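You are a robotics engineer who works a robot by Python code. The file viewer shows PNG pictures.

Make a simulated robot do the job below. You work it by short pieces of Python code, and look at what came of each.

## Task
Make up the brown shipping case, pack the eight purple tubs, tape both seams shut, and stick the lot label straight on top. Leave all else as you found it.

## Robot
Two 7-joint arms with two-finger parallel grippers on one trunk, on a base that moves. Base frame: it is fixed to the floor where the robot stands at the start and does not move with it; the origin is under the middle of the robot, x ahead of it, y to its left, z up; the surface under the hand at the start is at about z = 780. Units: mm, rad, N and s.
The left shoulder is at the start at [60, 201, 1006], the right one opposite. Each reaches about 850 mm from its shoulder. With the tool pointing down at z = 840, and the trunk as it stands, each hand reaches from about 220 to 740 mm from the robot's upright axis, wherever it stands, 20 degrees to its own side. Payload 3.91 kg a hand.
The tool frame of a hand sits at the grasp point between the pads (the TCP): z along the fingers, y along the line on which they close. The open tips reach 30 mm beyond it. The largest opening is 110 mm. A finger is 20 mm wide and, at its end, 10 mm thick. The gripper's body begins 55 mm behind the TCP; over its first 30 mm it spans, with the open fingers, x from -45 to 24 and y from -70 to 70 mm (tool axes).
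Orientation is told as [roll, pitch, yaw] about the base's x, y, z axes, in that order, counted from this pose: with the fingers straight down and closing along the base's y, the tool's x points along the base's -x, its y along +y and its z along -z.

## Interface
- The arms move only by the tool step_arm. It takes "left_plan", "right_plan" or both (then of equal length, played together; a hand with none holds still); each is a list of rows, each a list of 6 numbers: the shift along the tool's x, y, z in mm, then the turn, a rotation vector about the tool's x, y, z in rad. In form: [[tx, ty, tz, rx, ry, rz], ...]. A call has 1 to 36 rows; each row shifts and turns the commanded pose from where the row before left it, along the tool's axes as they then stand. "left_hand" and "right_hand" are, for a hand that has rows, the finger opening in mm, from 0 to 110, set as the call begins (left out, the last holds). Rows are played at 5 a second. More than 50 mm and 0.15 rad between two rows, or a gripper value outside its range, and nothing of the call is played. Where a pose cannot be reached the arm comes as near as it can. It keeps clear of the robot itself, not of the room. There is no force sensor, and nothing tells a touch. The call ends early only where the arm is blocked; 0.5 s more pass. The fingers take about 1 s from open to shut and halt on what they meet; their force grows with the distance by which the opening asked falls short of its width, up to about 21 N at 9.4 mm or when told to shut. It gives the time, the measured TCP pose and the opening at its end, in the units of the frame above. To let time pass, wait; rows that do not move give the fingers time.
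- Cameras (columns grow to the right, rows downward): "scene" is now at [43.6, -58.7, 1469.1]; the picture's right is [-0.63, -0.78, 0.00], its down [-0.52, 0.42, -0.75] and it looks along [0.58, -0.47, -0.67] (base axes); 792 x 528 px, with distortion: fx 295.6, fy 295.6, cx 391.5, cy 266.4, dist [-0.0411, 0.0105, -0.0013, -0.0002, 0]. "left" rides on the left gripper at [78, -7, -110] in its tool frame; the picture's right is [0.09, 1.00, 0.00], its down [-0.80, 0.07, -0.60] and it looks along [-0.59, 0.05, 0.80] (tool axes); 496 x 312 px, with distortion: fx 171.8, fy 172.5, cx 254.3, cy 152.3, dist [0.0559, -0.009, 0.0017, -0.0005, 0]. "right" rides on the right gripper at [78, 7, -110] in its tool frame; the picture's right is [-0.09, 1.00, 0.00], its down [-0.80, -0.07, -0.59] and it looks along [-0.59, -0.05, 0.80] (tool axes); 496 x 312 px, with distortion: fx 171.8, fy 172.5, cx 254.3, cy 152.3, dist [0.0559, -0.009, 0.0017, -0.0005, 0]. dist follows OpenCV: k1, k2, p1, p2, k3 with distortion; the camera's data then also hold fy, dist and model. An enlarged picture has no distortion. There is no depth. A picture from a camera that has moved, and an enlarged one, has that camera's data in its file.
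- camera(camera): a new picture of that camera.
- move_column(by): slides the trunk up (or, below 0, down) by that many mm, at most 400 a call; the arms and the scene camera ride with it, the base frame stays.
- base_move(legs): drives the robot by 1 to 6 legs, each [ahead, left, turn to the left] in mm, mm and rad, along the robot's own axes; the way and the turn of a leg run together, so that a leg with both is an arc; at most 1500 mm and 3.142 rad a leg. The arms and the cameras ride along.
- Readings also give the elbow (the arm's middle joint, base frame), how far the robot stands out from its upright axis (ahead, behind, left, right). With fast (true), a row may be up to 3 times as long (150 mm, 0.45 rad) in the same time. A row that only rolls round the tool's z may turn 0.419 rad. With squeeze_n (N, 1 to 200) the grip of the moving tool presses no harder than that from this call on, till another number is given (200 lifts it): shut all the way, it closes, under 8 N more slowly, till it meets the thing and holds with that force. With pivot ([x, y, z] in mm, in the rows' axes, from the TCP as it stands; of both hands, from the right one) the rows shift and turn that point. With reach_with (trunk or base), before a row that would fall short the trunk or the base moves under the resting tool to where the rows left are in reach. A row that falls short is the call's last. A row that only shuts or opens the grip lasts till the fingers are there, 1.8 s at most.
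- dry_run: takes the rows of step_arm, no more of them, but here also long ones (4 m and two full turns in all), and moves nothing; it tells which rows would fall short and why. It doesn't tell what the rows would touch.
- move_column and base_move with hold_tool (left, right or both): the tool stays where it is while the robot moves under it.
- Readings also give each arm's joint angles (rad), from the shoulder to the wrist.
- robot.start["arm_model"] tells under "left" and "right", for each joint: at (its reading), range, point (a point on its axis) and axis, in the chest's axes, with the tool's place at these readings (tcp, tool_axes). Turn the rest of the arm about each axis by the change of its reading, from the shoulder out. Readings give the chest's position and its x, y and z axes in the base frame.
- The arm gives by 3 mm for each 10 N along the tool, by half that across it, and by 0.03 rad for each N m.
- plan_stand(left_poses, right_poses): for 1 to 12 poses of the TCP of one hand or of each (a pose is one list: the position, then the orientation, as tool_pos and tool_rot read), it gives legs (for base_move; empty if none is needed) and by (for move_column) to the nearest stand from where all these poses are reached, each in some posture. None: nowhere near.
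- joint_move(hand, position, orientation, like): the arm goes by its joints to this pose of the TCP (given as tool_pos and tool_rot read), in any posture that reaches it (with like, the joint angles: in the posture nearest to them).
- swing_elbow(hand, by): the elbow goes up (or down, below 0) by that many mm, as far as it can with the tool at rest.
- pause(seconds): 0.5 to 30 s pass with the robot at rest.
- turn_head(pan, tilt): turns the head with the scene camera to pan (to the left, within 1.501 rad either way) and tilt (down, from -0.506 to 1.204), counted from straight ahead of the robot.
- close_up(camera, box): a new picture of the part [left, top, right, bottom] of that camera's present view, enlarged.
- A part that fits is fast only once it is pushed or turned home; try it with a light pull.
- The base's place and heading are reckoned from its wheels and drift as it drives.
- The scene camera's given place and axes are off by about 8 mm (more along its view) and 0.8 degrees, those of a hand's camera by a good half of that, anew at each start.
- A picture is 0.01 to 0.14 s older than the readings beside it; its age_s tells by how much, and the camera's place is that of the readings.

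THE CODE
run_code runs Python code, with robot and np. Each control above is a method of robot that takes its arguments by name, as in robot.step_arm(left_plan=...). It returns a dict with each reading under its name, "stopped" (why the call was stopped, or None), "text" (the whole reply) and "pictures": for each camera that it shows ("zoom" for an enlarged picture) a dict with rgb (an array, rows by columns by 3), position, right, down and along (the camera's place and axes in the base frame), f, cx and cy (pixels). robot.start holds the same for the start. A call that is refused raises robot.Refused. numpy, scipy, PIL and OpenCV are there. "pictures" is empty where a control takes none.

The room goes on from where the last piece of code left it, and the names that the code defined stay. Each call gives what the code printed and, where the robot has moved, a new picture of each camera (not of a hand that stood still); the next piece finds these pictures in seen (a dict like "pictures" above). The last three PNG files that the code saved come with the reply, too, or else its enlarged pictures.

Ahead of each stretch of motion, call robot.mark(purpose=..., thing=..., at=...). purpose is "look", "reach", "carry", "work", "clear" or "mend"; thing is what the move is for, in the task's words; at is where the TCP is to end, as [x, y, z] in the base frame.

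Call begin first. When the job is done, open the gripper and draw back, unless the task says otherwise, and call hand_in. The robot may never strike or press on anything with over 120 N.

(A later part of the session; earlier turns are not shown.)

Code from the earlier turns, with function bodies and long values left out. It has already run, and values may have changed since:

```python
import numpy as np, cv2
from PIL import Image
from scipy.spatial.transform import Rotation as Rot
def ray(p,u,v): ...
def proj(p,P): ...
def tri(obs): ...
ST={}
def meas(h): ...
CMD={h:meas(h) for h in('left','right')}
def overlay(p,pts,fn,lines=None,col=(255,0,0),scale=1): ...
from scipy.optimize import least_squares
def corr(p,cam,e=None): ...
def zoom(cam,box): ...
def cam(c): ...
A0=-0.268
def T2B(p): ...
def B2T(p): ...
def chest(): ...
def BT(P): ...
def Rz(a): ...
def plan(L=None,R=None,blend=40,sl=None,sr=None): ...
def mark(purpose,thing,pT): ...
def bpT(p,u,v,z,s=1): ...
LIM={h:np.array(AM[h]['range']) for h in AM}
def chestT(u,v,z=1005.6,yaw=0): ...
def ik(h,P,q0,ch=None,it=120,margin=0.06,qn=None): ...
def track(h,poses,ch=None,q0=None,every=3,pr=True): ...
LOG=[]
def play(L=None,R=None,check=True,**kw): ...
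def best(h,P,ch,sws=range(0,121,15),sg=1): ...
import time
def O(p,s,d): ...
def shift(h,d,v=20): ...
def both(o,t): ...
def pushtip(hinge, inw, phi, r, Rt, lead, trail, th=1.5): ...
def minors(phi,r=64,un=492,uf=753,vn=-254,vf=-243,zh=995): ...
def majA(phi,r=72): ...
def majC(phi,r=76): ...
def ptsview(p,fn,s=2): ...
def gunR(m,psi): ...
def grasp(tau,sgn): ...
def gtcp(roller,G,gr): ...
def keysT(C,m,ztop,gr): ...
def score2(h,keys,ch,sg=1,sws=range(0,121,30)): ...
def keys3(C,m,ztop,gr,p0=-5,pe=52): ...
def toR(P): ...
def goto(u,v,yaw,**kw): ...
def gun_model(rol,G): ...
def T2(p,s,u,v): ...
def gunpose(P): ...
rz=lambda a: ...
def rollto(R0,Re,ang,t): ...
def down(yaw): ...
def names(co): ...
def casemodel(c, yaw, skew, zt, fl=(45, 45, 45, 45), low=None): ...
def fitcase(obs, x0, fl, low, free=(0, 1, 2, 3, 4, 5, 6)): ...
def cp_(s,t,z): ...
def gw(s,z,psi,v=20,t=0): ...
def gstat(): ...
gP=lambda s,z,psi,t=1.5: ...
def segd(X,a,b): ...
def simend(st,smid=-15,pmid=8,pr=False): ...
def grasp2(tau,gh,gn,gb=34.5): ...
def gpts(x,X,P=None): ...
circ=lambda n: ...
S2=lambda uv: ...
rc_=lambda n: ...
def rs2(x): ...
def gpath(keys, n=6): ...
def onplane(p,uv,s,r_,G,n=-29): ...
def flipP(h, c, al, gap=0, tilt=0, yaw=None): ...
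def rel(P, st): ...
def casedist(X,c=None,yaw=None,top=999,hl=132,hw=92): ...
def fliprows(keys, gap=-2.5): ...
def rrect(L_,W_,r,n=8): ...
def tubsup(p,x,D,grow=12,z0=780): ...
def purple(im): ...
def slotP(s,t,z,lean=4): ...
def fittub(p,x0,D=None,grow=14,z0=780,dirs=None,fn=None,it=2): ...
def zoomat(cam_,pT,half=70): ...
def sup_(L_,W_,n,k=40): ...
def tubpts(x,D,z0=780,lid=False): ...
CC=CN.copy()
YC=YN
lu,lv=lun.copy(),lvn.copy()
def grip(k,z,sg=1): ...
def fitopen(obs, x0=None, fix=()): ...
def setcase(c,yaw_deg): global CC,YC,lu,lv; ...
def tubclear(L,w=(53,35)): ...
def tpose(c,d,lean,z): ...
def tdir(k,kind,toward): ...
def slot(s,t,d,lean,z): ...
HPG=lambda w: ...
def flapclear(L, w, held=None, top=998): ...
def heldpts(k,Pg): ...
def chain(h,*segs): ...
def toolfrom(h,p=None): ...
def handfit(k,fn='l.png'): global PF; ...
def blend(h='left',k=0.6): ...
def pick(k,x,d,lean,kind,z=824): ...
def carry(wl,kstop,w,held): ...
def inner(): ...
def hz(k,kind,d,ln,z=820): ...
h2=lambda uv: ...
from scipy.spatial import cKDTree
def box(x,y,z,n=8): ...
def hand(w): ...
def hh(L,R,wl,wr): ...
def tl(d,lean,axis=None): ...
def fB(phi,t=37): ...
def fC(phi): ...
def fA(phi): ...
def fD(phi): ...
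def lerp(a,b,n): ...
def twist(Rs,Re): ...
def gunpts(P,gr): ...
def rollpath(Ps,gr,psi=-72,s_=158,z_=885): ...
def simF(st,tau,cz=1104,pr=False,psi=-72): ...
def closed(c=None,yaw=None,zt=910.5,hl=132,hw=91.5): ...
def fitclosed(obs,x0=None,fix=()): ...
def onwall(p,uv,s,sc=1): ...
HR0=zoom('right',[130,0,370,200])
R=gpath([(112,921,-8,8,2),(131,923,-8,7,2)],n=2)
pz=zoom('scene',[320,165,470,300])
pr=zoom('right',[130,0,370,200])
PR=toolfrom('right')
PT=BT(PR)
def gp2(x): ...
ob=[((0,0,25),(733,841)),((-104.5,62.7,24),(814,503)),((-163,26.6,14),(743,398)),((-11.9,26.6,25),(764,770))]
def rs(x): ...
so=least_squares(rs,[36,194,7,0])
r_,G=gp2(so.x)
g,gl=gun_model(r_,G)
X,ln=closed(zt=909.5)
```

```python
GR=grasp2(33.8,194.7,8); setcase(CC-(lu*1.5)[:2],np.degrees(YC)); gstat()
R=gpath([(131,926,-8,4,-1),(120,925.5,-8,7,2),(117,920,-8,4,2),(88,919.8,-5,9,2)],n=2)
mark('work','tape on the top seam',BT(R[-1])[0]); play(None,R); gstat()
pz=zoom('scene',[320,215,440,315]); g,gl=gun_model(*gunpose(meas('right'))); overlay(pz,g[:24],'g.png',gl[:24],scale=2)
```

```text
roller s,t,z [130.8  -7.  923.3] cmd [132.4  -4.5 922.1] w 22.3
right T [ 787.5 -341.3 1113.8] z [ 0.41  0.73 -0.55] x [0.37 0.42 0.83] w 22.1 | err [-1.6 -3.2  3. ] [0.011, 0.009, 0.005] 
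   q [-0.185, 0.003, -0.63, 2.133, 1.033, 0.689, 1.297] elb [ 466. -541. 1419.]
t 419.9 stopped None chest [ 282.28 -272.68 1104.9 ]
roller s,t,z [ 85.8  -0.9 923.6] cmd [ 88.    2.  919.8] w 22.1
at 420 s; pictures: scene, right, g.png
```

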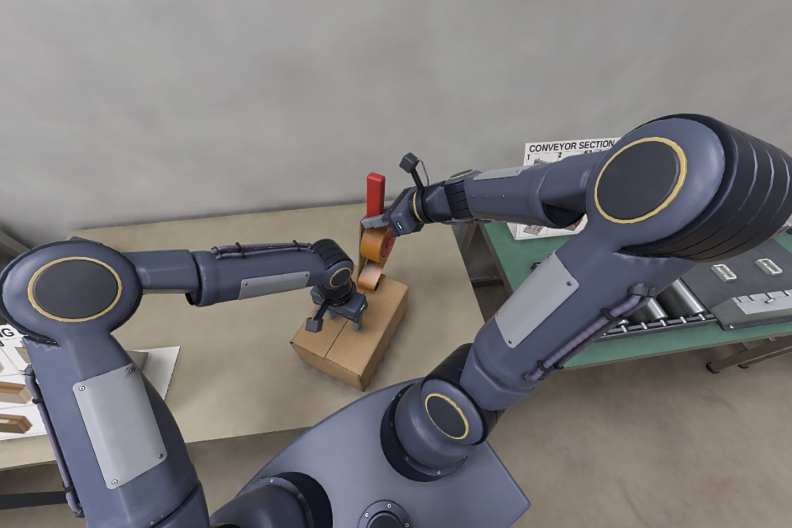

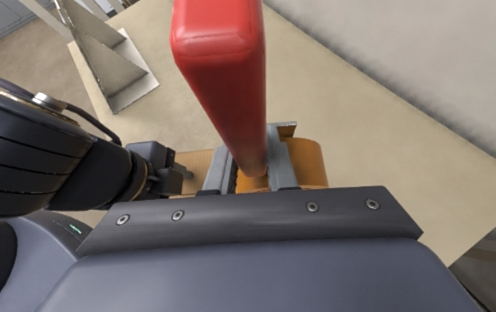

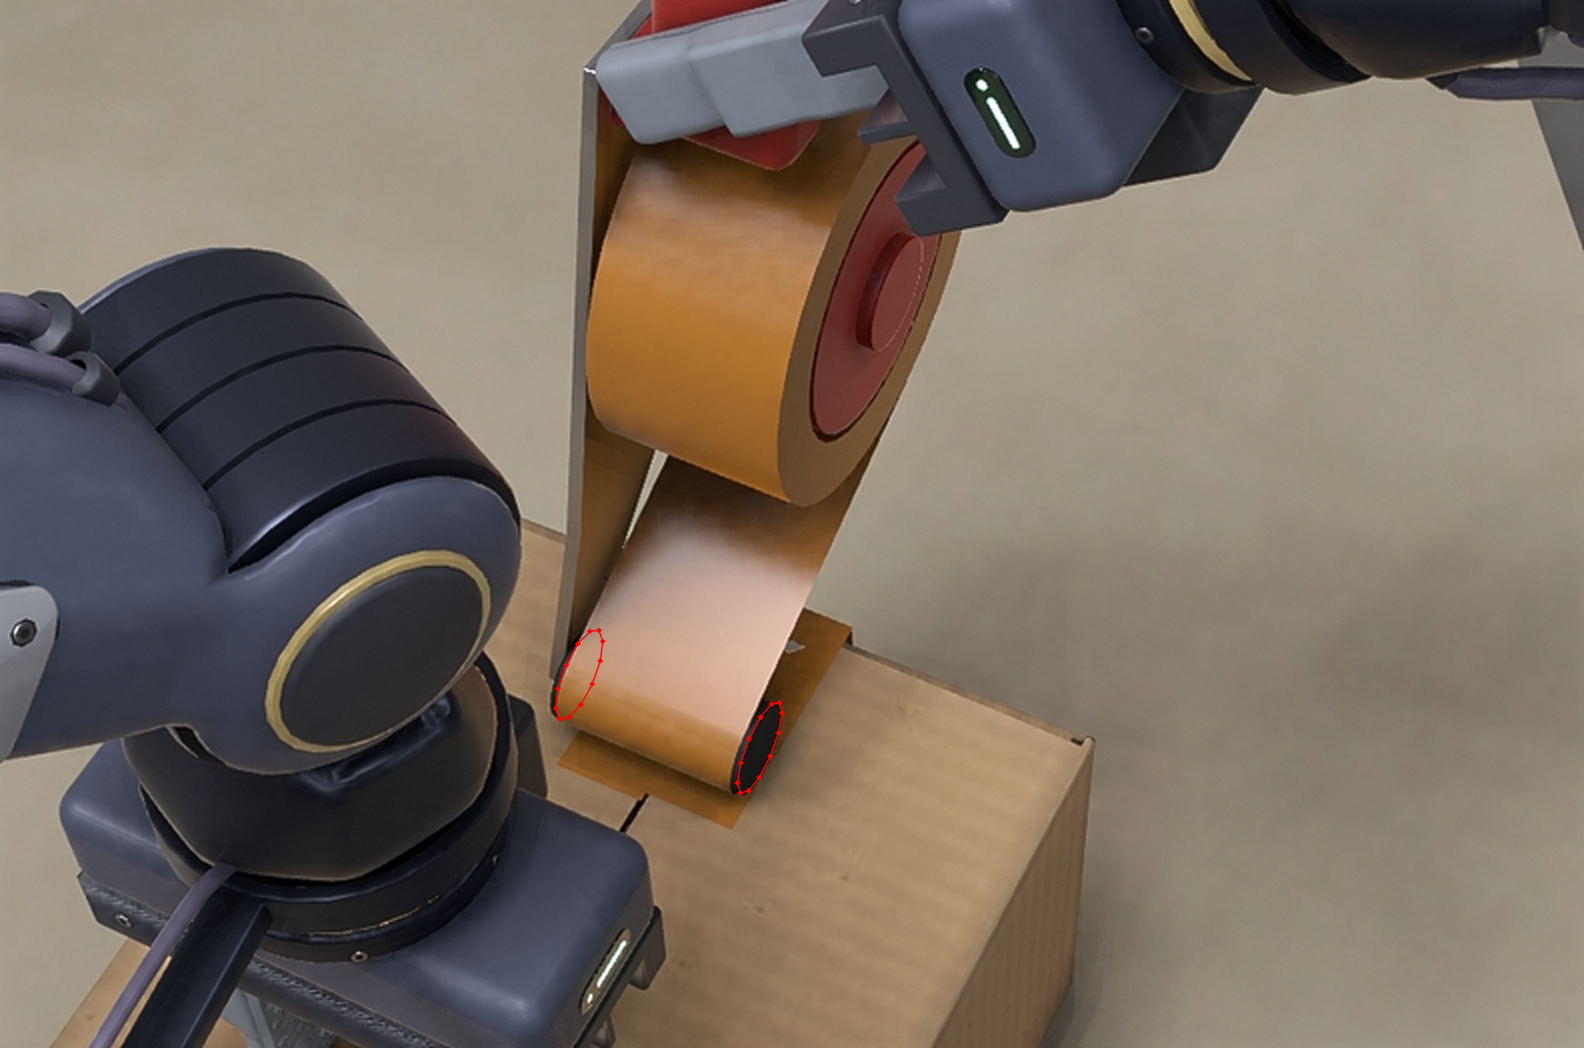

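```python
def bodyd(X,ch):
    Y=(X-ch[0])@ch[1]; e=np.hypot(np.maximum(Y[:,0],0)/195,Y[:,1]/260); r=np.hypot(np.maximum(Y[:,0],0),Y[:,1]); dr=np.maximum(r*(1-1/np.maximum(e,1e-6)),0)
    return np.hypot(dr,np.maximum(Y[:,2]+115,0)).min()
HS=hand(22)[::5]
def simE(st,smid,cz=1104,pr=False):
    c0=B2T(chest()[0]); y0=np.arctan2(chest()[1][1,0],chest()[1][0,0])-A0; q=np.array(ST['right_joint angles'])
    seq=[(chest(),gP(88+(smid-88)*t,920,-5+10*t)) for t in np.linspace(0,1,5)]
    seq+=[(chestT(c0[0]+(st[0]-c0[0])*t,c0[1]+(st[1]-c0[1])*t,1104+(cz-1104)*t,y0+(st[2]-y0)*t),gP(smid,920,5)) for t in np.linspace(0,1,7)]
    E=[(smid,920,5),(-125,920,15),(-150,915,50),(-141,898,62),(-141,795,72),(-200,815,45),(-260,830,15)]
    for a,b in zip(E,E[1:]): seq+=[(seq[-1][0],gP(*(np.array(a)*(1-t)+np.array(b)*t))) for t in np.linspace(0,1,4)[1:]]
    mg,cl,bd,q4=9,999,999,9
    for i,(ch,P) in enumerate(seq):
        q,ep,er,pts=ik('right',P,q,ch,it=40)
        if ep>1 or er>.01: return None
        X=np.vstack([gun_model(*gunpose(P))[0][-8:],P[0]+HS@P[1].T]); d=min(segd(X,pts[0],pts[1]),segd(X,pts[1],pts[3])); m=min((q-LIM['right'][:,0]).min(),(LIM['right'][:,1]-q).min())
        mg=min(mg,m); cl=min(cl,d); b_=bodyd(X,ch); bd=min(bd,b_)
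        if pr: print(i,q,B2T(pts[3]).round(),B2T(pts[5]).round(),round(d),round(b_))
    return round(float(mg),2),round(cl),round(bd)
res=[]; t0=time.time()
for u_ in(-120,-70,-20):
    for v_ in(-260,-150,-40,60):
        for yw in(-0.45,-0.15,0.15,0.42):
            r_=simE((u_,v_,yw),10)
            if r_: res.append((r_,(u_,v_,yw)))
for r_ in sorted(res,reverse=True): print(r_)
print(time.time()-t0)
```

```text
((0.06, 149, 103), (-120, -40, 0.42))
((0.06, 138, 86), (-70, 60, 0.42))
((0.06, 128, 59), (-20, 60, 0.15))
((0.06, 128, 52), (-70, -40, 0.42))
4.489422082901001
at 420 s; pictures: none, as the robot has not moved
```

```python
simE((-70,-40,0.42),10,pr=True)
print()
for st in((-65,-252,0.35),(-100,-150,0.2),(-80,0,0)):
    ch=chestT(st[0],st[1],1104,st[2]); print(st)
    for k in[(10,920,5),(-30,920,8),(-125,920,15),(-150,915,50),(-141,898,62),(-141,795,72),(-260,830,15)]:
        P=gP(*k); b=best('right',P,ch,sws=range(-20,121,10)); w=P[0]-P[1][:,2]*193; print('  ',k,B2T(w).round(),round(np.linalg.norm(w-ch[0]-ch[1]@[58.5,-202.4,0])),np.round(b[0],2),b[1],b[2])
```

```text
0 [-0.19  0.02 -0.63  2.13  1.05  0.67  1.27] [ 468. -536. 1423.] [ 703. -486. 1225.] 219 264
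1 [-0.24 -0.06 -0.58  2.22  1.04  0.54  1.28] [ 446. -551. 1421.] [ 676. -468. 1227.] 203 242
2 [-0.28 -0.13 -0.52  2.31  1.03  0.41  1.3 ] [ 427. -566. 1416.] [ 648. -450. 1229.] 185 222
3 [-0.32 -0.19 -0.44  2.39  1.03  0.28  1.33] [ 413. -579. 1410.] [ 621. -432. 1230.] 166 203
4 [-0.35 -0.24 -0.34  2.46  1.03  0.15  1.39] [ 403. -589. 1405.] [ 593. -414. 1231.] 149 185
5 [-0.34 -0.24 -0.33  2.46  1.02  0.16  1.4 ] [ 402. -589. 1404.] [ 593. -414. 1231.] 149 185
6 [-0.35 -0.14 -0.6   2.3   1.02  0.37  1.23] [ 369. -531. 1414.] [ 593. -414. 1231.] 188 230
7 [-0.31  0.02 -0.77  2.1   1.08  0.61  1.12] [ 351. -456. 1423.] [ 593. -414. 1231.] 225 280
8 [-0.19  0.22 -0.86  1.87  1.16  0.86  1.07] [ 347. -377. 1419.] [ 593. -414. 1231.] 251 336
9 [-0.03  0.42 -0.88  1.61  1.23  1.08  1.09] [ 348. -315. 1397.] [ 593. -414. 1231.] 261 396
10 [ 0.16  0.59 -0.86  1.3   1.29  1.24  1.17] [ 344. -275. 1358.] [ 593. -414. 1231.] 263 458
11 [ 0.36  0.78 -0.82  0.91  1.36  1.37  1.32] [ 334. -256. 1302.] [ 593. -414. 1231.] 267 522
12 [ 0.17  0.61 -0.86  1.27  1.32  1.23  1.13] [ 292. -236. 1353.] [ 541. -379. 1231.] 262 468
13 [-0.    0.46 -0.9   1.55  1.3   1.07  0.98] [ 244. -232. 1389.] [ 488. -344. 1229.] 260 415
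14 [-0.17  0.3  -0.92  1.8   1.29  0.88  0.86] [ 194. -245. 1414.] [ 435. -310. 1227.] 253 362
15 [-0.29  0.15 -0.88  2.05  1.49  0.6   0.43] [ 150. -272. 1424.] [ 377. -271. 1210.] 228 308
16 [-0.36  0.09 -0.83  2.28  2.08  0.52 -0.32] [ 135. -283. 1425.] [ 323. -236. 1180.] 191 244
17 [-0.43  0.21 -0.86  2.48  2.56  0.79 -0.89] [ 158. -251. 1425.] [ 275. -204. 1140.] 151 176
18 [-0.41  0.33 -0.85  2.52  2.63  0.98 -0.96] [ 186. -220. 1420.] [ 264. -197. 1119.] 144 152
19 [-0.37  0.48 -0.83  2.55  2.69  1.17 -1.02] [ 217. -186. 1406.] [ 255. -191. 1096.] 139 128
20 [-0.33  0.63 -0.79  2.57  2.76  1.36 -1.07] [ 250. -153. 1384.] [ 247. -185. 1073.] 128 102
21 [ 0.11  0.77 -0.34  2.55  2.8   1.55 -1.39] [ 323. -202. 1324.] [ 239. -180. 1024.] 128 68
22 [ 0.3   0.99 -0.19  2.48  2.77  1.73 -1.58] [ 370. -218. 1250.] [ 231. -175.  974.] 143 59
23 [ 0.33  1.21 -0.2   2.38  2.76  1.88 -1.64] [ 394. -203. 1183.] [ 225. -171.  923.] 149 52
24 [ 0.32  1.   -0.16  2.48  2.77  1.69 -1.52] [ 372. -222. 1245.] [ 228. -173.  973.] 139 53
25 [ 0.31  0.77 -0.14  2.54  2.77  1.43 -1.37] [ 332. -245. 1307.] [ 237. -179. 1018.] 131 65
26 [ 0.31  0.55 -0.11  2.55  2.73  1.13 -1.18] [ 278. -268. 1358.] [ 250. -187. 1058.] 139 102
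27 [ 0.36  0.35 -0.07  2.5   2.59  0.82 -0.9 ] [ 225. -289. 1388.] [ 271. -201. 1093.] 147 142
28 [ 0.46  0.24  0.01  2.42  2.31  0.59 -0.49] [ 191. -303. 1401.] [ 295. -217. 1119.] 163 177
29 [0.58 0.2  0.09 2.32 1.88 0.5  0.05] [ 178. -311. 1403.] [ 323. -235. 1137.] 185 211

(-65, -252, 0.35)
   (10, 920, 5) [ 599. -406. 1224.] 553 0.68 -20 [-0.21  0.86 -0.93  1.13  1.43  1.02  1.42]
   (-30, 920, 8) [ 553. -375. 1224.] 510 0.66 -20 [-0.4   0.81 -1.02  1.36  1.51  0.94  1.28]
   (-125, 920, 15) [ 442. -302. 1221.] 418 0.5 -20 [-0.85  0.74 -1.18  1.77  1.74  0.72  1.  ]
   (-150, 915, 50) [ 284. -198. 1136.] 319 0.33 50 [ 0.22  0.8   0.83  2.16 -2.53  1.12 -2.06]
   (-141, 898, 62) [ 257. -180. 1070.] 314 0.23 10 [-0.64  0.85 -0.17  2.18 -2.64  1.11 -1.46]
   (-141, 795, 72) [ 236. -166.  921.] 361 0.39 -20 [-0.97  1.51 -0.52  2.01 -2.47  1.25 -1.03]
   (-260, 830, 15) [ 330. -228. 1131.] 334 0.51 80 [ 0.64  1.15  1.27  2.1  -2.35  0.95 -2.18]
(-100, -150, 0.2)
   (10, 920, 5) [ 599. -406. 1224.] 617 0.4 0 [ 0.11  0.97 -0.4   0.67  0.98  1.07  1.64]
   (-30, 920, 8) [ 553. -375. 1224.] 569 0.62 -20 [-0.2   0.91 -0.89  1.03  1.41  1.08  1.38]
   (-125, 920, 15) [ 442. -302. 1221.] 461 0.63 -20 [-0.65  0.78 -1.09  1.59  1.61  0.89  1.02]
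   (-150, 915, 50) [ 284. -198. 1136.] 320 0.26 80 [ 0.68  1.13  1.3   2.15 -2.61  1.05 -2.61]
   (-141, 898, 62) [ 257. -180. 1070.] 305 -1 None None
   (-141, 795, 72) [ 236. -166.  921.] 345 0.16 100 [ 0.78  1.78  0.88  2.06  2.7   1.27 -2.81]
   (-260, 830, 15) [ 330. -228. 1131.] 351 0.56 -20 [-0.89  0.85 -1.01  2.04  2.16  0.81  0.52]
(-80, 0, 0)
   (10, 920, 5) [ 599. -406. 1224.] 664 -1 None None
   (-30, 920, 8) [ 553. -375. 1224.] 611 0.43 -20 [-0.03  1.02 -0.8   0.71  1.35  1.29  1.42]
   (-125, 920, 15) [ 442. -302. 1221.] 489 0.79 -20 [-0.49  0.79 -1.05  1.46  1.51  1.13  0.97]
   (-150, 915, 50) [ 284. -198. 1136.] 307 0.46 -20 [-0.92  0.79 -1.13  2.19  2.36  1.   -0.3 ]
   (-141, 898, 62) [ 257. -180. 1070.] 282 0.17 -10 [-0.65  0.82 -0.75  2.29  2.7   1.17 -0.89]
   (-141, 795, 72) [ 236. -166.  921.] 318 0.31 70 [ 0.79  1.4   0.62  2.16  2.55  1.08 -2.39]
   (-260, 830, 15) [ 330. -228. 1131.] 353 0.64 -20 [-0.74  0.81 -1.07  2.02  1.86  1.05  0.49]
at 420 s; pictures: none, as the robot has not moved
```

```python
for h,q0,ch,P,q1 in LOG:
    if h=='right':
        p=B2T(P[-1][0])
        if 300<p[0]<640 and abs(B2T(ch[0])[0]-40)<15: print(np.round(q1,2),p.round())
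res=[]
for u_ in(-170,-120,-70,-20,30):
    for v_ in(-100,-20,60,140,220):
        for yw in(-0.3,0,0.2,0.42,0.65):
            for sm in(10,):
                r_=simE((u_,v_,yw),sm)
                if r_: res.append((r_,(u_,v_,yw)))
for r_ in sorted(res,reverse=True): print(r_)
```

```text
[ 0.08  0.28 -0.03  1.49  0.56  1.29  1.11] [ 529. -289. 1204.]
[ 0.31  0.06 -0.24  2.4   1.25  1.   -0.56] [ 392. -295. 1078.]
[ 0.2  -0.04 -0.13  2.18  1.06  0.95  0.  ] [ 437. -293. 1155.]
[ 0.3   0.06 -0.24  2.26  1.06  1.22 -0.28] [ 391. -294. 1124.]
[ 0.36  0.22 -0.27  2.3   1.12  1.23 -0.57] [ 384. -297. 1074.]
[ 0.57  0.4  -0.29  2.44  1.19  1.38 -1.32] [ 345. -296. 1046.]
[ 0.76  0.82 -0.23  2.33  1.16  1.48 -1.92] [ 333. -297.  977.]
[ 0.78  0.93 -0.23  2.27  1.17  1.45 -1.94] [ 334. -296.  943.]
[ 0.74  0.78 -0.25  2.35  1.16  1.49 -1.87] [ 334. -297.  989.]
[ 0.18  0.2  -0.24  2.07  0.96  1.18  0.13] [ 435. -293. 1104.]
[ 0.11  0.26 -0.23  1.88  0.87  1.25  0.47] [ 471. -291. 1126.]
[ 0.25  0.19 -0.27  2.22  1.    1.15 -0.11] [ 397. -291. 1076.]
[ 0.36  0.39 -0.26  2.3   1.19  1.14 -0.64] [ 392. -287. 1024.]
[ 0.11  0.31 -0.28  2.01  0.81  1.21  0.54] [ 424. -285. 1069.]
[ 0.17  0.66 -0.34  0.78  0.92  1.76  1.63] [ 627. -398. 1247.]
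((0.19, 149, 42), (30, 60, -0.3))
((0.19, 140, 71), (-20, 140, 0.65))
((0.16, 149, 68), (-20, 60, 0))
((0.14, 137, 67), (30, 140, 0))
((0.13, 149, 100), (-70, 60, 0.2))
((0.12, 149, 100), (-20, 140, 0.2))
((0.09, 112, 39), (30, 140, 0.42))
((0.06, 149, 107), (-120, -20, 0.42))
((0.06, 149, 70), (-70, -20, 0.2))
((0.06, 141, 91), (-120, -20, 0.65))
((0.06, 138, 86), (-70, 60, 0.42))
((0.06, 132, 72), (-70, 60, 0.65))
((0.06, 129, 85), (-20, 140, 0.42))
((0.06, 125, 57), (-70, -20, 0.42))
((0.06, 122, 55), (-20, 60, 0.2))
((0.06, 121, 54), (30, 140, 0.2))
((0.06, 106, 28), (30, 140, 0.65))
at 420 s; pictures: none, as the robot has not moved
```

```python
EK=[(-125,920,15),(-150,915,50),(-141,898,72),(-141,850,80),(-141,797,80),(-200,815,50),(-260,830,20)]
def simE(st,smid,cz=1104,pr=False):
    c0=B2T(chest()[0]); y0=np.arctan2(chest()[1][1,0],chest()[1][0,0])-A0; q=np.array(ST['right_joint angles'])
    seq=[(chest(),gP(88+(smid-88)*t,920,-5+5*t)) for t in np.linspace(0,1,5)]
    seq+=[(chestT(c0[0]+(st[0]-c0[0])*t,c0[1]+(st[1]-c0[1])*t,1104+(cz-1104)*t,y0+(st[2]-y0)*t),gP(smid,920,0)) for t in np.linspace(0,1,7)]
    E=[(smid,920,0)]+EK
    for a,b in zip(E,E[1:]): seq+=[(seq[-1][0],gP(*(np.array(a)*(1-t)+np.array(b)*t))) for t in np.linspace(0,1,4)[1:]]
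    mg,cl,bd,q4,q6=9,999,999,9,9
    for i,(ch,P) in enumerate(seq):
        q,ep,er,pts=ik('right',P,q,ch,it=40)
        if ep>1 or er>.01: return None
        X=np.vstack([gun_model(*gunpose(P))[0][-8:],P[0]+HS@P[1].T]); d=min(segd(X,pts[0],pts[1]),segd(X,pts[1],pts[3])); m=min((q-LIM['right'][:,0]).min(),(LIM['right'][:,1]-q).min())
        b_=bodyd(X,ch); bd=min(bd,b_); q4=min(q4,q[3])
        if i>5: mg=min(mg,m); cl=min(cl,d); q6=min(q6,abs(q[5]))
        if pr: print(i,q,B2T(pts[3]).round(),B2T(pts[5]).round(),round(d),round(b_))
    return round(float(mg),2),round(cl),round(bd),round(float(q4),2),round(float(q6),2)
res=[]
for u_ in(-80,-40,0,40):
    for v_ in(20,80,140,200):
        for yw in(-0.45,-0.25,-0.05,0.15):
            r_=simE((u_,v_,yw),10)
            if r_: res.append((r_,(u_,v_,yw)))
for r_ in sorted(res,reverse=True): print(r_)
```

```text
((0.06, 126, 43, 0.41, 0.51), (-40, 20, 0.15))
((0.06, 124, 17, 0.49, 0.43), (0, 20, -0.05))
((0.06, 114, 0, 0.5, 0.39), (40, 20, -0.25))
at 420 s; pictures: none, as the robot has not moved
```

```python
EK=[(-125,920,15),(-150,915,50),(-141,898,68),(-141,850,70),(-141,797,70),(-200,815,45),(-260,830,20)]
res=[]
for u_ in(-90,-60,-30,0,30):
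    for v_ in(20,60,100,140,180):
        for yw in(-0.3,-0.1,0.1,0.3):
            r_=simE((u_,v_,yw),5)
            if r_: res.append((r_,(u_,v_,yw)))
for r_ in sorted(res,reverse=True)[:16]: print(r_)
```

```text
((0.13, 132, 75, 0.2, 0.54), (-30, 60, 0.1))
((0.09, 124, 72, 0.48, 0.52), (-60, 20, 0.3))
((0.09, 124, 58, 0.29, 0.54), (30, 100, -0.1))
((0.08, 129, 56, 0.5, 0.52), (-30, 20, 0.1))
((0.08, 122, 84, 0.24, 0.55), (-30, 100, 0.3))
((0.08, 119, 73, 0.34, 0.55), (0, 100, 0.1))
((0.08, 119, 66, 0.38, 0.56), (30, 140, 0.1))
((0.06, 144, 23, 0.29, 0.51), (30, 20, -0.3))
((0.06, 139, 61, 0.09, 0.53), (0, 60, -0.1))
((0.06, 138, 39, 0.44, 0.51), (0, 20, -0.1))
((0.06, 131, 88, 0.09, 0.54), (-60, 60, 0.3))
((0.06, 126, 80, 0.26, 0.57), (0, 140, 0.3))
((0.06, 114, 36, 0.57, 0.52), (30, 60, -0.1))
((0.06, 112, 75, 0.17, 0.58), (30, 180, 0.3))
((0.06, 100, 53, 0.59, 0.56), (30, 140, 0.3))
at 420 s; pictures: none, as the robot has not moved
```

```python
EK=[(-150,915,50),(-141,898,72),(-141,850,78),(-141,797,78),(-200,815,50),(-260,830,20)]
def simE2(st,s1=25,s2=-118,pr=False,f=0.5):
    c0=B2T(chest()[0]); y0=np.arctan2(chest()[1][1,0],chest()[1][0,0])-A0; q=np.array(ST['right_joint angles'])
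    chs=lambda t:chestT(c0[0]+(st[0]-c0[0])*t,c0[1]+(st[1]-c0[1])*t,1104,y0+(st[2]-y0)*t)
    seq=[(chest(),gP(88+(s1-88)*t,920,-5+5*t)) for t in np.linspace(0,1,3)]+[(chs(t),gP(s1,920,0)) for t in np.linspace(0,f,4)[1:]]
    seq+=[(chs(f),gP(s1+(s2-s1)*t,920,10*t)) for t in np.linspace(0,1,4)[1:]]+[(chs(t),gP(s2,920,10)) for t in np.linspace(f,1,4)[1:]]
    E=[(s2,920,10)]+EK
    for a,b in zip(E,E[1:]): seq+=[(seq[-1][0],gP(*(np.array(a)*(1-t)+np.array(b)*t))) for t in np.linspace(0,1,4)[1:]]
    mg,cl,bd,q4,q6=9,999,999,9,9
    for i,(ch,P) in enumerate(seq):
        q,ep,er,pts=ik('right',P,q,ch,it=40)
        if ep>1 or er>.01: return None
        X=np.vstack([gun_model(*gunpose(P))[0][-8:],P[0]+HS@P[1].T]); d=min(segd(X,pts[0],pts[1]),segd(X,pts[1],pts[3])); m=min((q-LIM['right'][:,0]).min(),(LIM['right'][:,1]-q).min())
        b_=bodyd(X,ch); bd=min(bd,b_); q4=min(q4,q[3])
        if i>3: mg=min(mg,m); cl=min(cl,d); q6=min(q6,abs(q[5]))
        if pr: print(i,q,B2T(pts[3]).round(),B2T(pts[5]).round(),round(d),round(b_))
    return round(float(mg),2),round(cl),round(bd),round(float(q4),2),round(float(q6),2)
res=[]
for u_ in(-160,-90,-20,50,120):
    for v_ in(60,140,220,300):
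        for yw in(-0.6,-0.3,0,0.3):
            r_=simE2((u_,v_,yw))
            if r_: res.append((r_,(u_,v_,yw)))
for r_ in sorted(res,reverse=True)[:20]: print(r_)
```

```text
((0.53, 225, 115, 0.57, 0.63), (-20, 140, -0.6))
((0.48, 214, 119, 0.74, 0.68), (50, 220, -0.6))
((0.48, 213, 157, 0.73, 0.69), (-20, 220, -0.3))
((0.44, 229, 172, 0.53, 0.64), (-90, 140, -0.3))
((0.39, 219, 200, 0.63, 0.72), (-90, 220, 0))
((0.39, 206, 145, 0.74, 0.76), (120, 300, -0.6))
((0.38, 191, 111, 1.03, 0.58), (-20, 140, -0.3))
((0.38, 189, 61, 1.04, 0.57), (50, 140, -0.6))
((0.37, 205, 168, 0.75, 0.77), (50, 300, -0.3))
((0.36, 181, 76, 1.11, 0.63), (120, 220, -0.6))
((0.35, 233, 206, 0.39, 0.67), (-160, 140, 0))
((0.33, 197, 160, 0.96, 0.6), (-90, 140, 0))
((0.33, 180, 106, 1.11, 0.64), (50, 220, -0.3))
((0.3, 210, 200, 0.78, 0.64), (-160, 140, 0.3))
((0.26, 203, 195, 0.65, 0.79), (-20, 300, 0))
((0.26, 166, 127, 1.07, 0.74), (120, 300, -0.3))
((0.26, 165, 13, 1.24, 0.46), (50, 60, -0.6))
((0.24, 228, 206, 0.28, 0.77), (-160, 220, 0.3))
((0.24, 218, 74, 0.84, 0.49), (-20, 60, -0.6))
((0.22, 189, 141, 1.04, 0.65), (-20, 220, 0))
at 420 s; pictures: none, as the robot has not moved
```

```python
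SE=(-20,180,-0.35); print(simE2(SE)); SM=(132,-47,0.03)
P=BT(CMD['left']); park=(np.array([484,96,1085.]),down(0.2))
L,_=plan(L=[(P[0]+[0,0,28]-lu*3,P[1],16),(P[0]+[0,60,85],P[1],42),(*park,46)],blend=30)
R=gpath([(84,919.8,-5,2,2),(22,919.8,0,8,2.5)],n=3); print(len(L),len(R),hh(L,R,60,22)); track('left',L,every=4)
print([int(cKDTree(a[0]+hand(60)@a[1].T).query(gun_model(*gunpose(R[min(i,len(R)-1)]))[0])[0].min()) for i,a in enumerate(L)])
mark('work','tape on the top seam',BT(R[-1])[0]); play(L,R); gstat()
pz=zoom('scene',[290,245,440,365]); Image.fromarray(pz['rgb']).resize((1188,786),Image.BICUBIC).save('g.png')
```

```text
(0.48, 207, 135, 0.83, 0.64)
11 12 [79, 81, 94, 119, 153, 186, 220, 255, 291, 328, 366, 359]
0 [-0.45  0.99  0.54  1.67 -0.82  1.04  0.42] elb [ 510.  -11. 1321.] wr [ 650. -240. 1163.] 
4 [-0.2   0.64  0.61  1.83 -0.68  1.14  0.31] elb [ 415.   65. 1373.] wr [ 621. -130. 1243.] 
8 [ 0.2   0.17  0.56  2.07 -0.47  1.11  0.17] elb [ 256.   73. 1414.] wr [ 530.   21. 1274.] 
10 [ 0.39 -0.01  0.43  2.06 -0.39  1.13  0.  ] elb [ 207.   41. 1423.] wr [ 484.   96. 1290.] 
[89, 91, 106, 130, 165, 202, 235, 269, 304, 340, 378]
left T [ 481.3   96.1 1082.6] z [ 0.  0. -1.] x [-0.98 -0.2  -0.  ] w 60.3 | err [-2.7  0.1 -2.4] [0.002, -0.001, 0.003] 
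   q [0.339, -0.017, 0.37, 2.077, -0.384, 1.121, 0.0] elb [ 204.   36. 1420.]
right T [ 719.2 -292.9 1117.8] z [ 0.45  0.7  -0.56] x [0.31 0.46 0.83] w 22.1 | err [-1.  -0.8  3.3] [0.004, 0.006, 0.001] 
   q [-0.34, -0.201, -0.469, 2.377, 0.951, 0.323, 1.44] elb [ 408. -583. 1407.]
t 422.7 stopped None chest [ 281.27 -272.03 1103.7 ]
roller s,t,z [ 20.1   1.3 923.4] cmd [ 22.    2.5 919.8] w 22.1
at 423 s; pictures: scene, right, left, g.png
```

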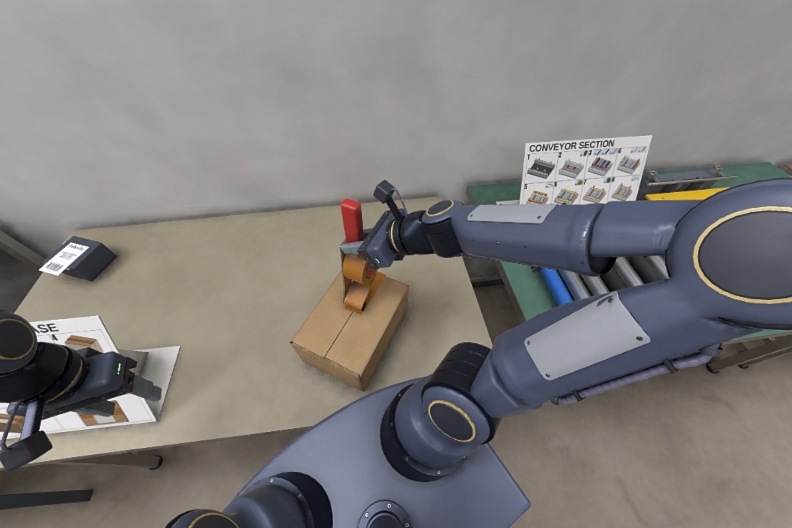

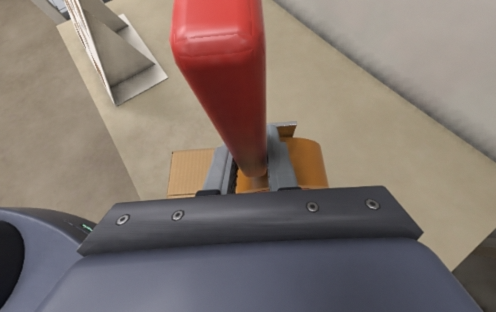

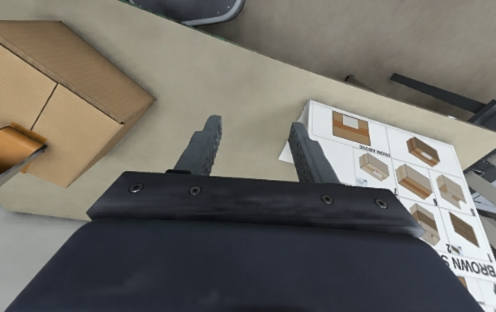

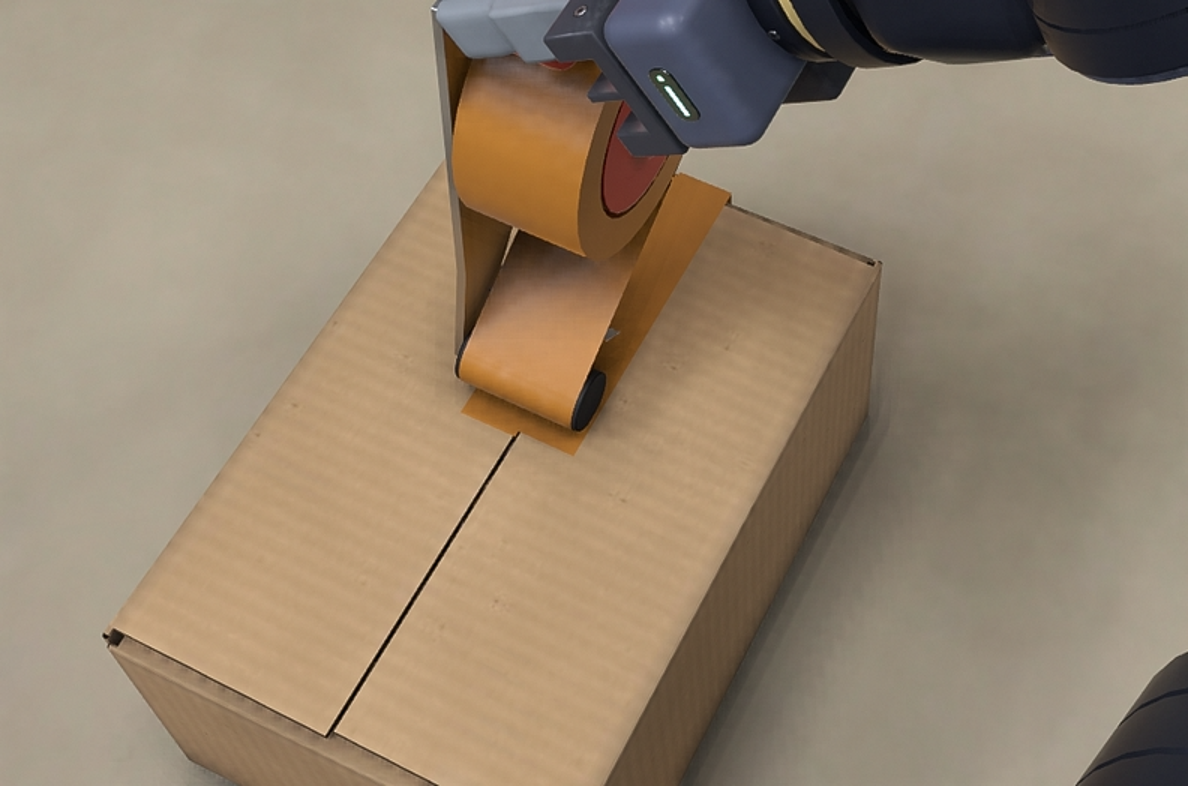

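```python
ps=cam('scene'); pl=cam('left')
X,e=tri([(ps,92,496),(pl,392,77)]); print(B2T(X).round(),e)
for z in(0,30): print(bpT(ps,92,496,z).round(),bpT(ps,2,501,z).round(),bpT(pl,392,77,z).round())
print(ST['stands out'],robot.start['stands out'])
p0=corr(robot.start['pictures']['scene'],'scene'); Image.fromarray(p0['rgb']).save('s0.png')
```

```text
[ 446. 1152. -226.] [np.float64(1.753076808787603), np.float64(1.7530768087878985)]
[432. 966.   0.] [ 469. 1329.    0.] [439. 981.   0.]
[430. 942.  30.] [ 466. 1297.   30.] [438. 958.  30.]
[429.0, 287.0, 381.0, 404.0] [498.0, 287.0, 298.0, 463.0]
at 423 s; pictures: s0.png
```

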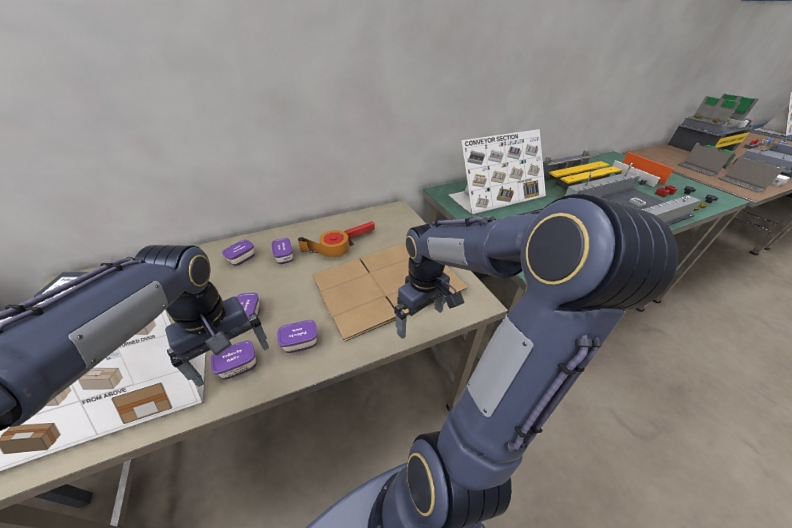

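```python
mark('work','tape on the top seam',BT(CMD['right'])[0])
r=goto(*SM,hold_tool='right'); gstat()
pz=zoomat('scene',cp_(0,0,900),190); X,ln=closed(zt=910); g,gl=gun_model(*gunpose(meas('right'))); overlay(pz,np.vstack([X,g[:24]]),'g.png',ln+[(a+10,b+10) for a,b in gl[:24]],scale=2)
```

```text
left T [ 456.2  219.4 1081.5] z [-0.  0. -1.] x [-0.98  0.17  0.  ] w 60.3 | err [-3.8  0.2 -3.5] [0.002, 0.001, 0.005] 
   q [0.337, -0.017, 0.37, 2.079, -0.384, 1.121, 0.0] elb [ 177.  268. 1423.]
right T [ 721.2 -293.1 1117.6] z [ 0.45  0.7  -0.56] x [0.31 0.46 0.83] w 22.1 | err [ 0.9 -1.   3.1] [0.01, 0.012, 0.006] 
   q [-0.084, 0.543, -0.627, 1.459, 1.086, 1.183, 1.232] elb [ 376. -328. 1381.]
t 428.6 stopped None chest [ 135.6  -47.8 1104.9]
heading 0.0329412132750318
roller s,t,z [ 20.3   2.2 923.5] cmd [ 22.    2.5 919.8] w 22.1
at 429 s; pictures: scene, left, g.png
```

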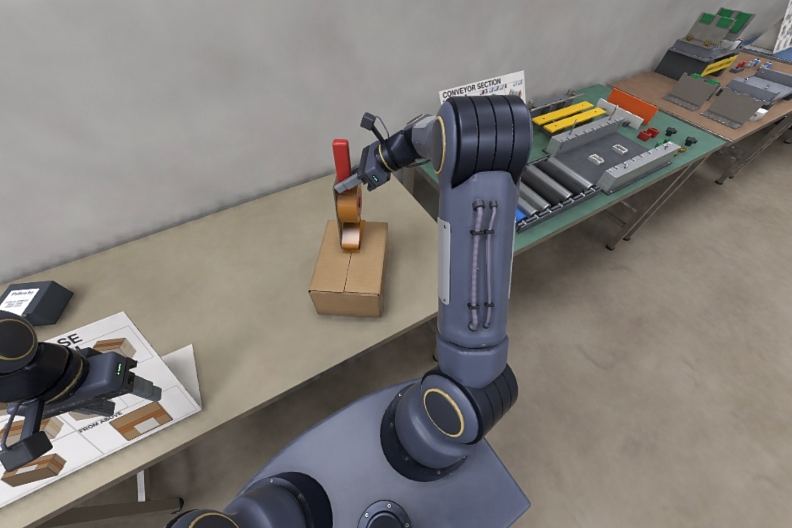

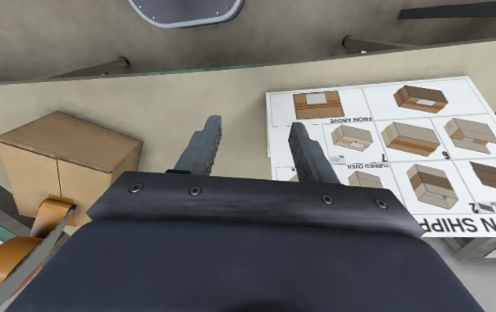

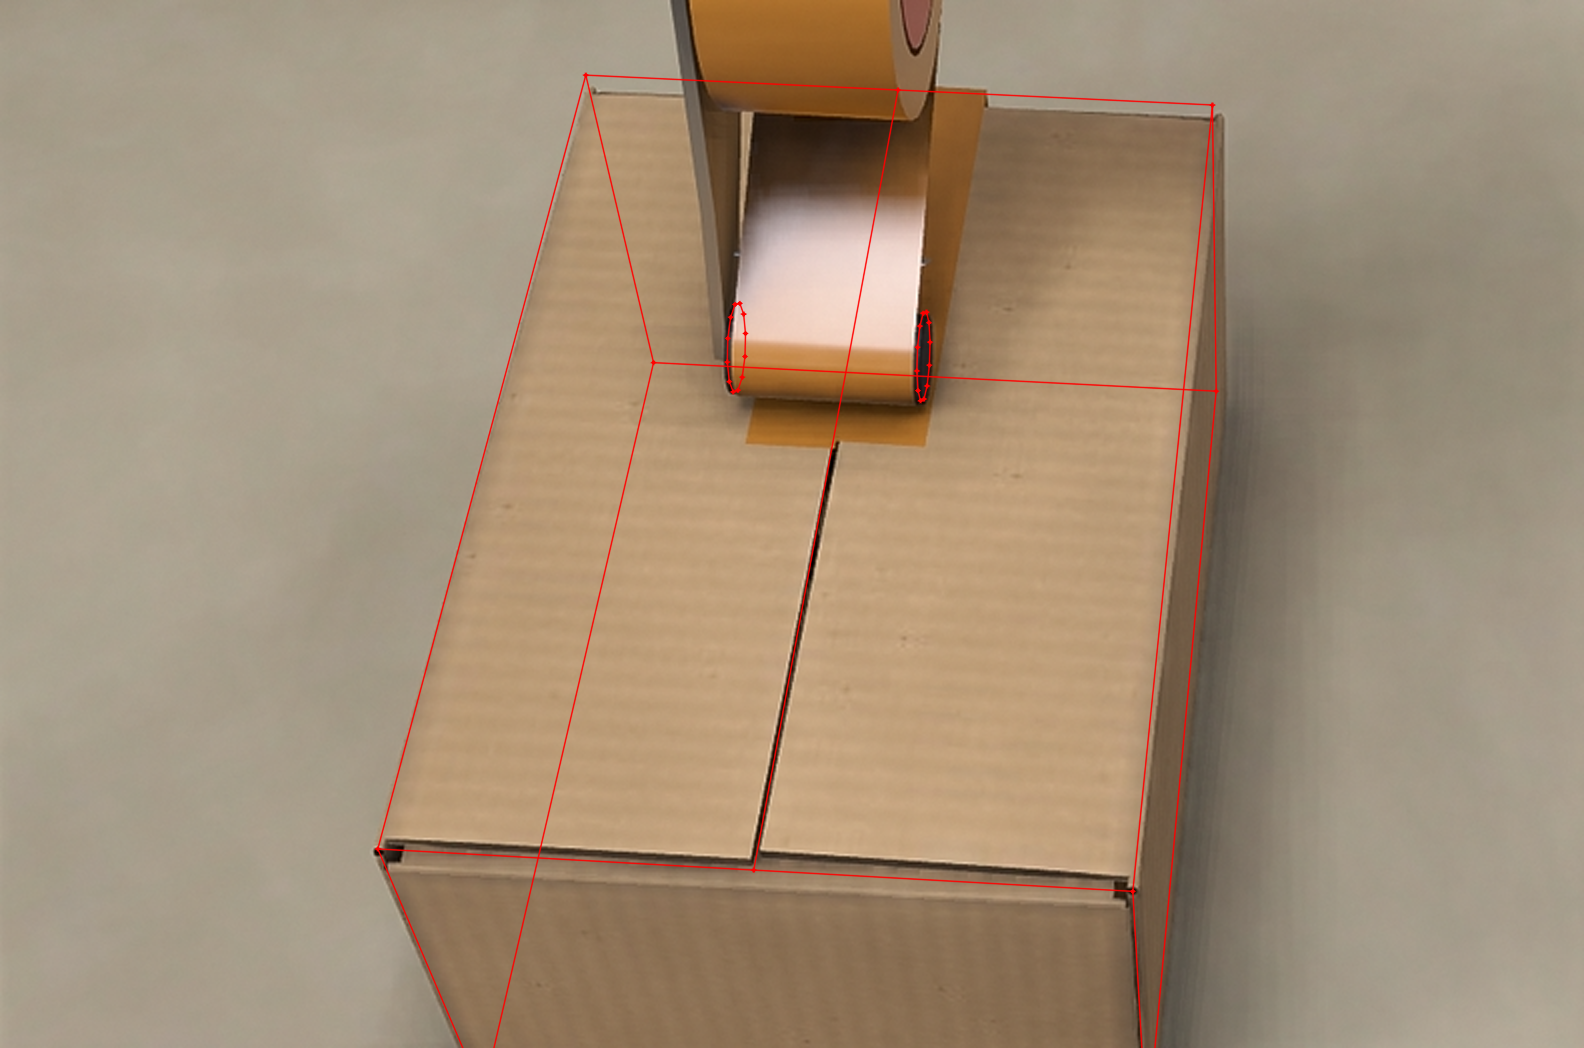

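```python
R=gpath([(14,918.3,3,6,1),(-25,918.3,9,10,0.5)],n=3); play(None,R); gstat()
pz=zoomat('scene',cp_(-20,0,900),150); Image.fromarray(pz['rgb']).save('g.png')
```

```text
right T [ 653.7 -250.3 1120.6] z [ 0.52  0.66 -0.55] x [0.2  0.53 0.82] w 22.1 | err [-0.4  0.6  4.6] [0.01, 0.014, 0.007] 
   q [-0.234, 0.295, -0.607, 1.836, 1.073, 0.897, 1.028] elb [ 299. -332. 1417.]
t 430.8 stopped None chest [ 135.48  -47.73 1104.9 ]
roller s,t,z [-29.    0.9 923. ] cmd [-25.    0.5 918.3] w 22.1
at 431 s; pictures: scene, right, g.png
```

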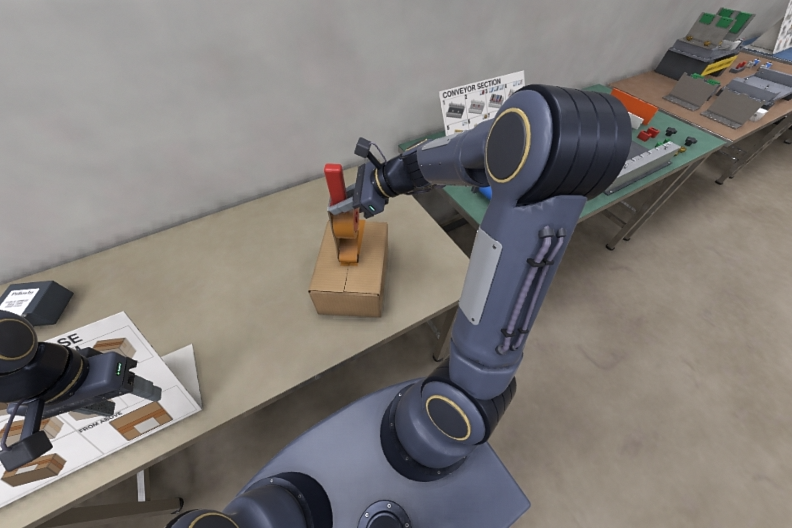

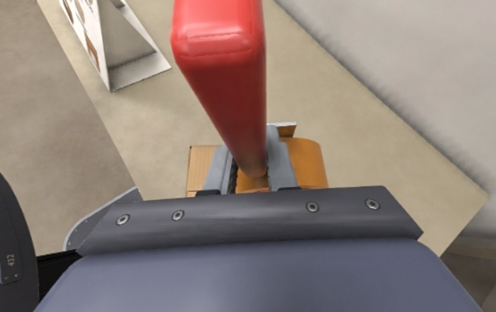

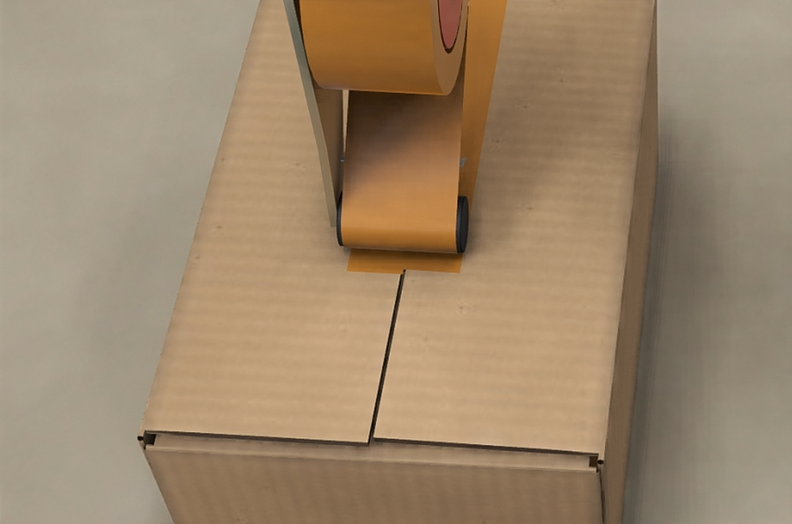

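```python
R=gpath([(-40,919.2,10,10,0.5),(-112,919.2,11,12,0.5)],n=3); play(None,R,quiet=True); gstat()
pz=zoomat('scene',cp_(-20,0,900),150); Image.fromarray(pz['rgb']).save('g0.png')
r=goto(*SE,hold_tool='right'); gstat()
pz=zoomat('scene',cp_(-70,0,860),150); X,ln=closed(zt=910); g,gl=gun_model(*gunpose(meas('right'))); overlay(pz,np.vstack([X,g[:24]]),'g.png',ln+[(a+10,b+10) for a,b in gl[:24]],scale=2)
```

```text
roller s,t,z [-115.    -0.7  923.6] cmd [-112.     0.5  919.2] w 22.1
left T [ 373.6  312.3 1080.9] z [ 0.  0. -1.] x [-0.85  0.53 -0.  ] w 60.3 | err [-3.1  3.9 -4.1] [0.002, -0.002, 0.001] 
   q [0.339, -0.021, 0.37, 2.08, -0.382, 1.121, -0.002] elb [ 132.  462. 1423.]
right T [ 573.3 -198.7 1120.8] z [ 0.53  0.65 -0.55] x [0.18 0.55 0.82] w 22.1 | err [-2.4  0.5  3.9] [0.01, 0.014, 0.012] 
   q [-0.07, 0.946, -0.469, 0.805, 1.049, 1.354, 1.262] elb [ 204. -168. 1296.]
t 439.3 stopped None chest [ -23.9   181.45 1103.3 ]
heading -0.348436349077867
roller s,t,z [-117.9   -0.3  923.1] cmd [-112.     0.5  919.2] w 22.1
at 439 s; pictures: scene, right, left, g0.png, g.png
```

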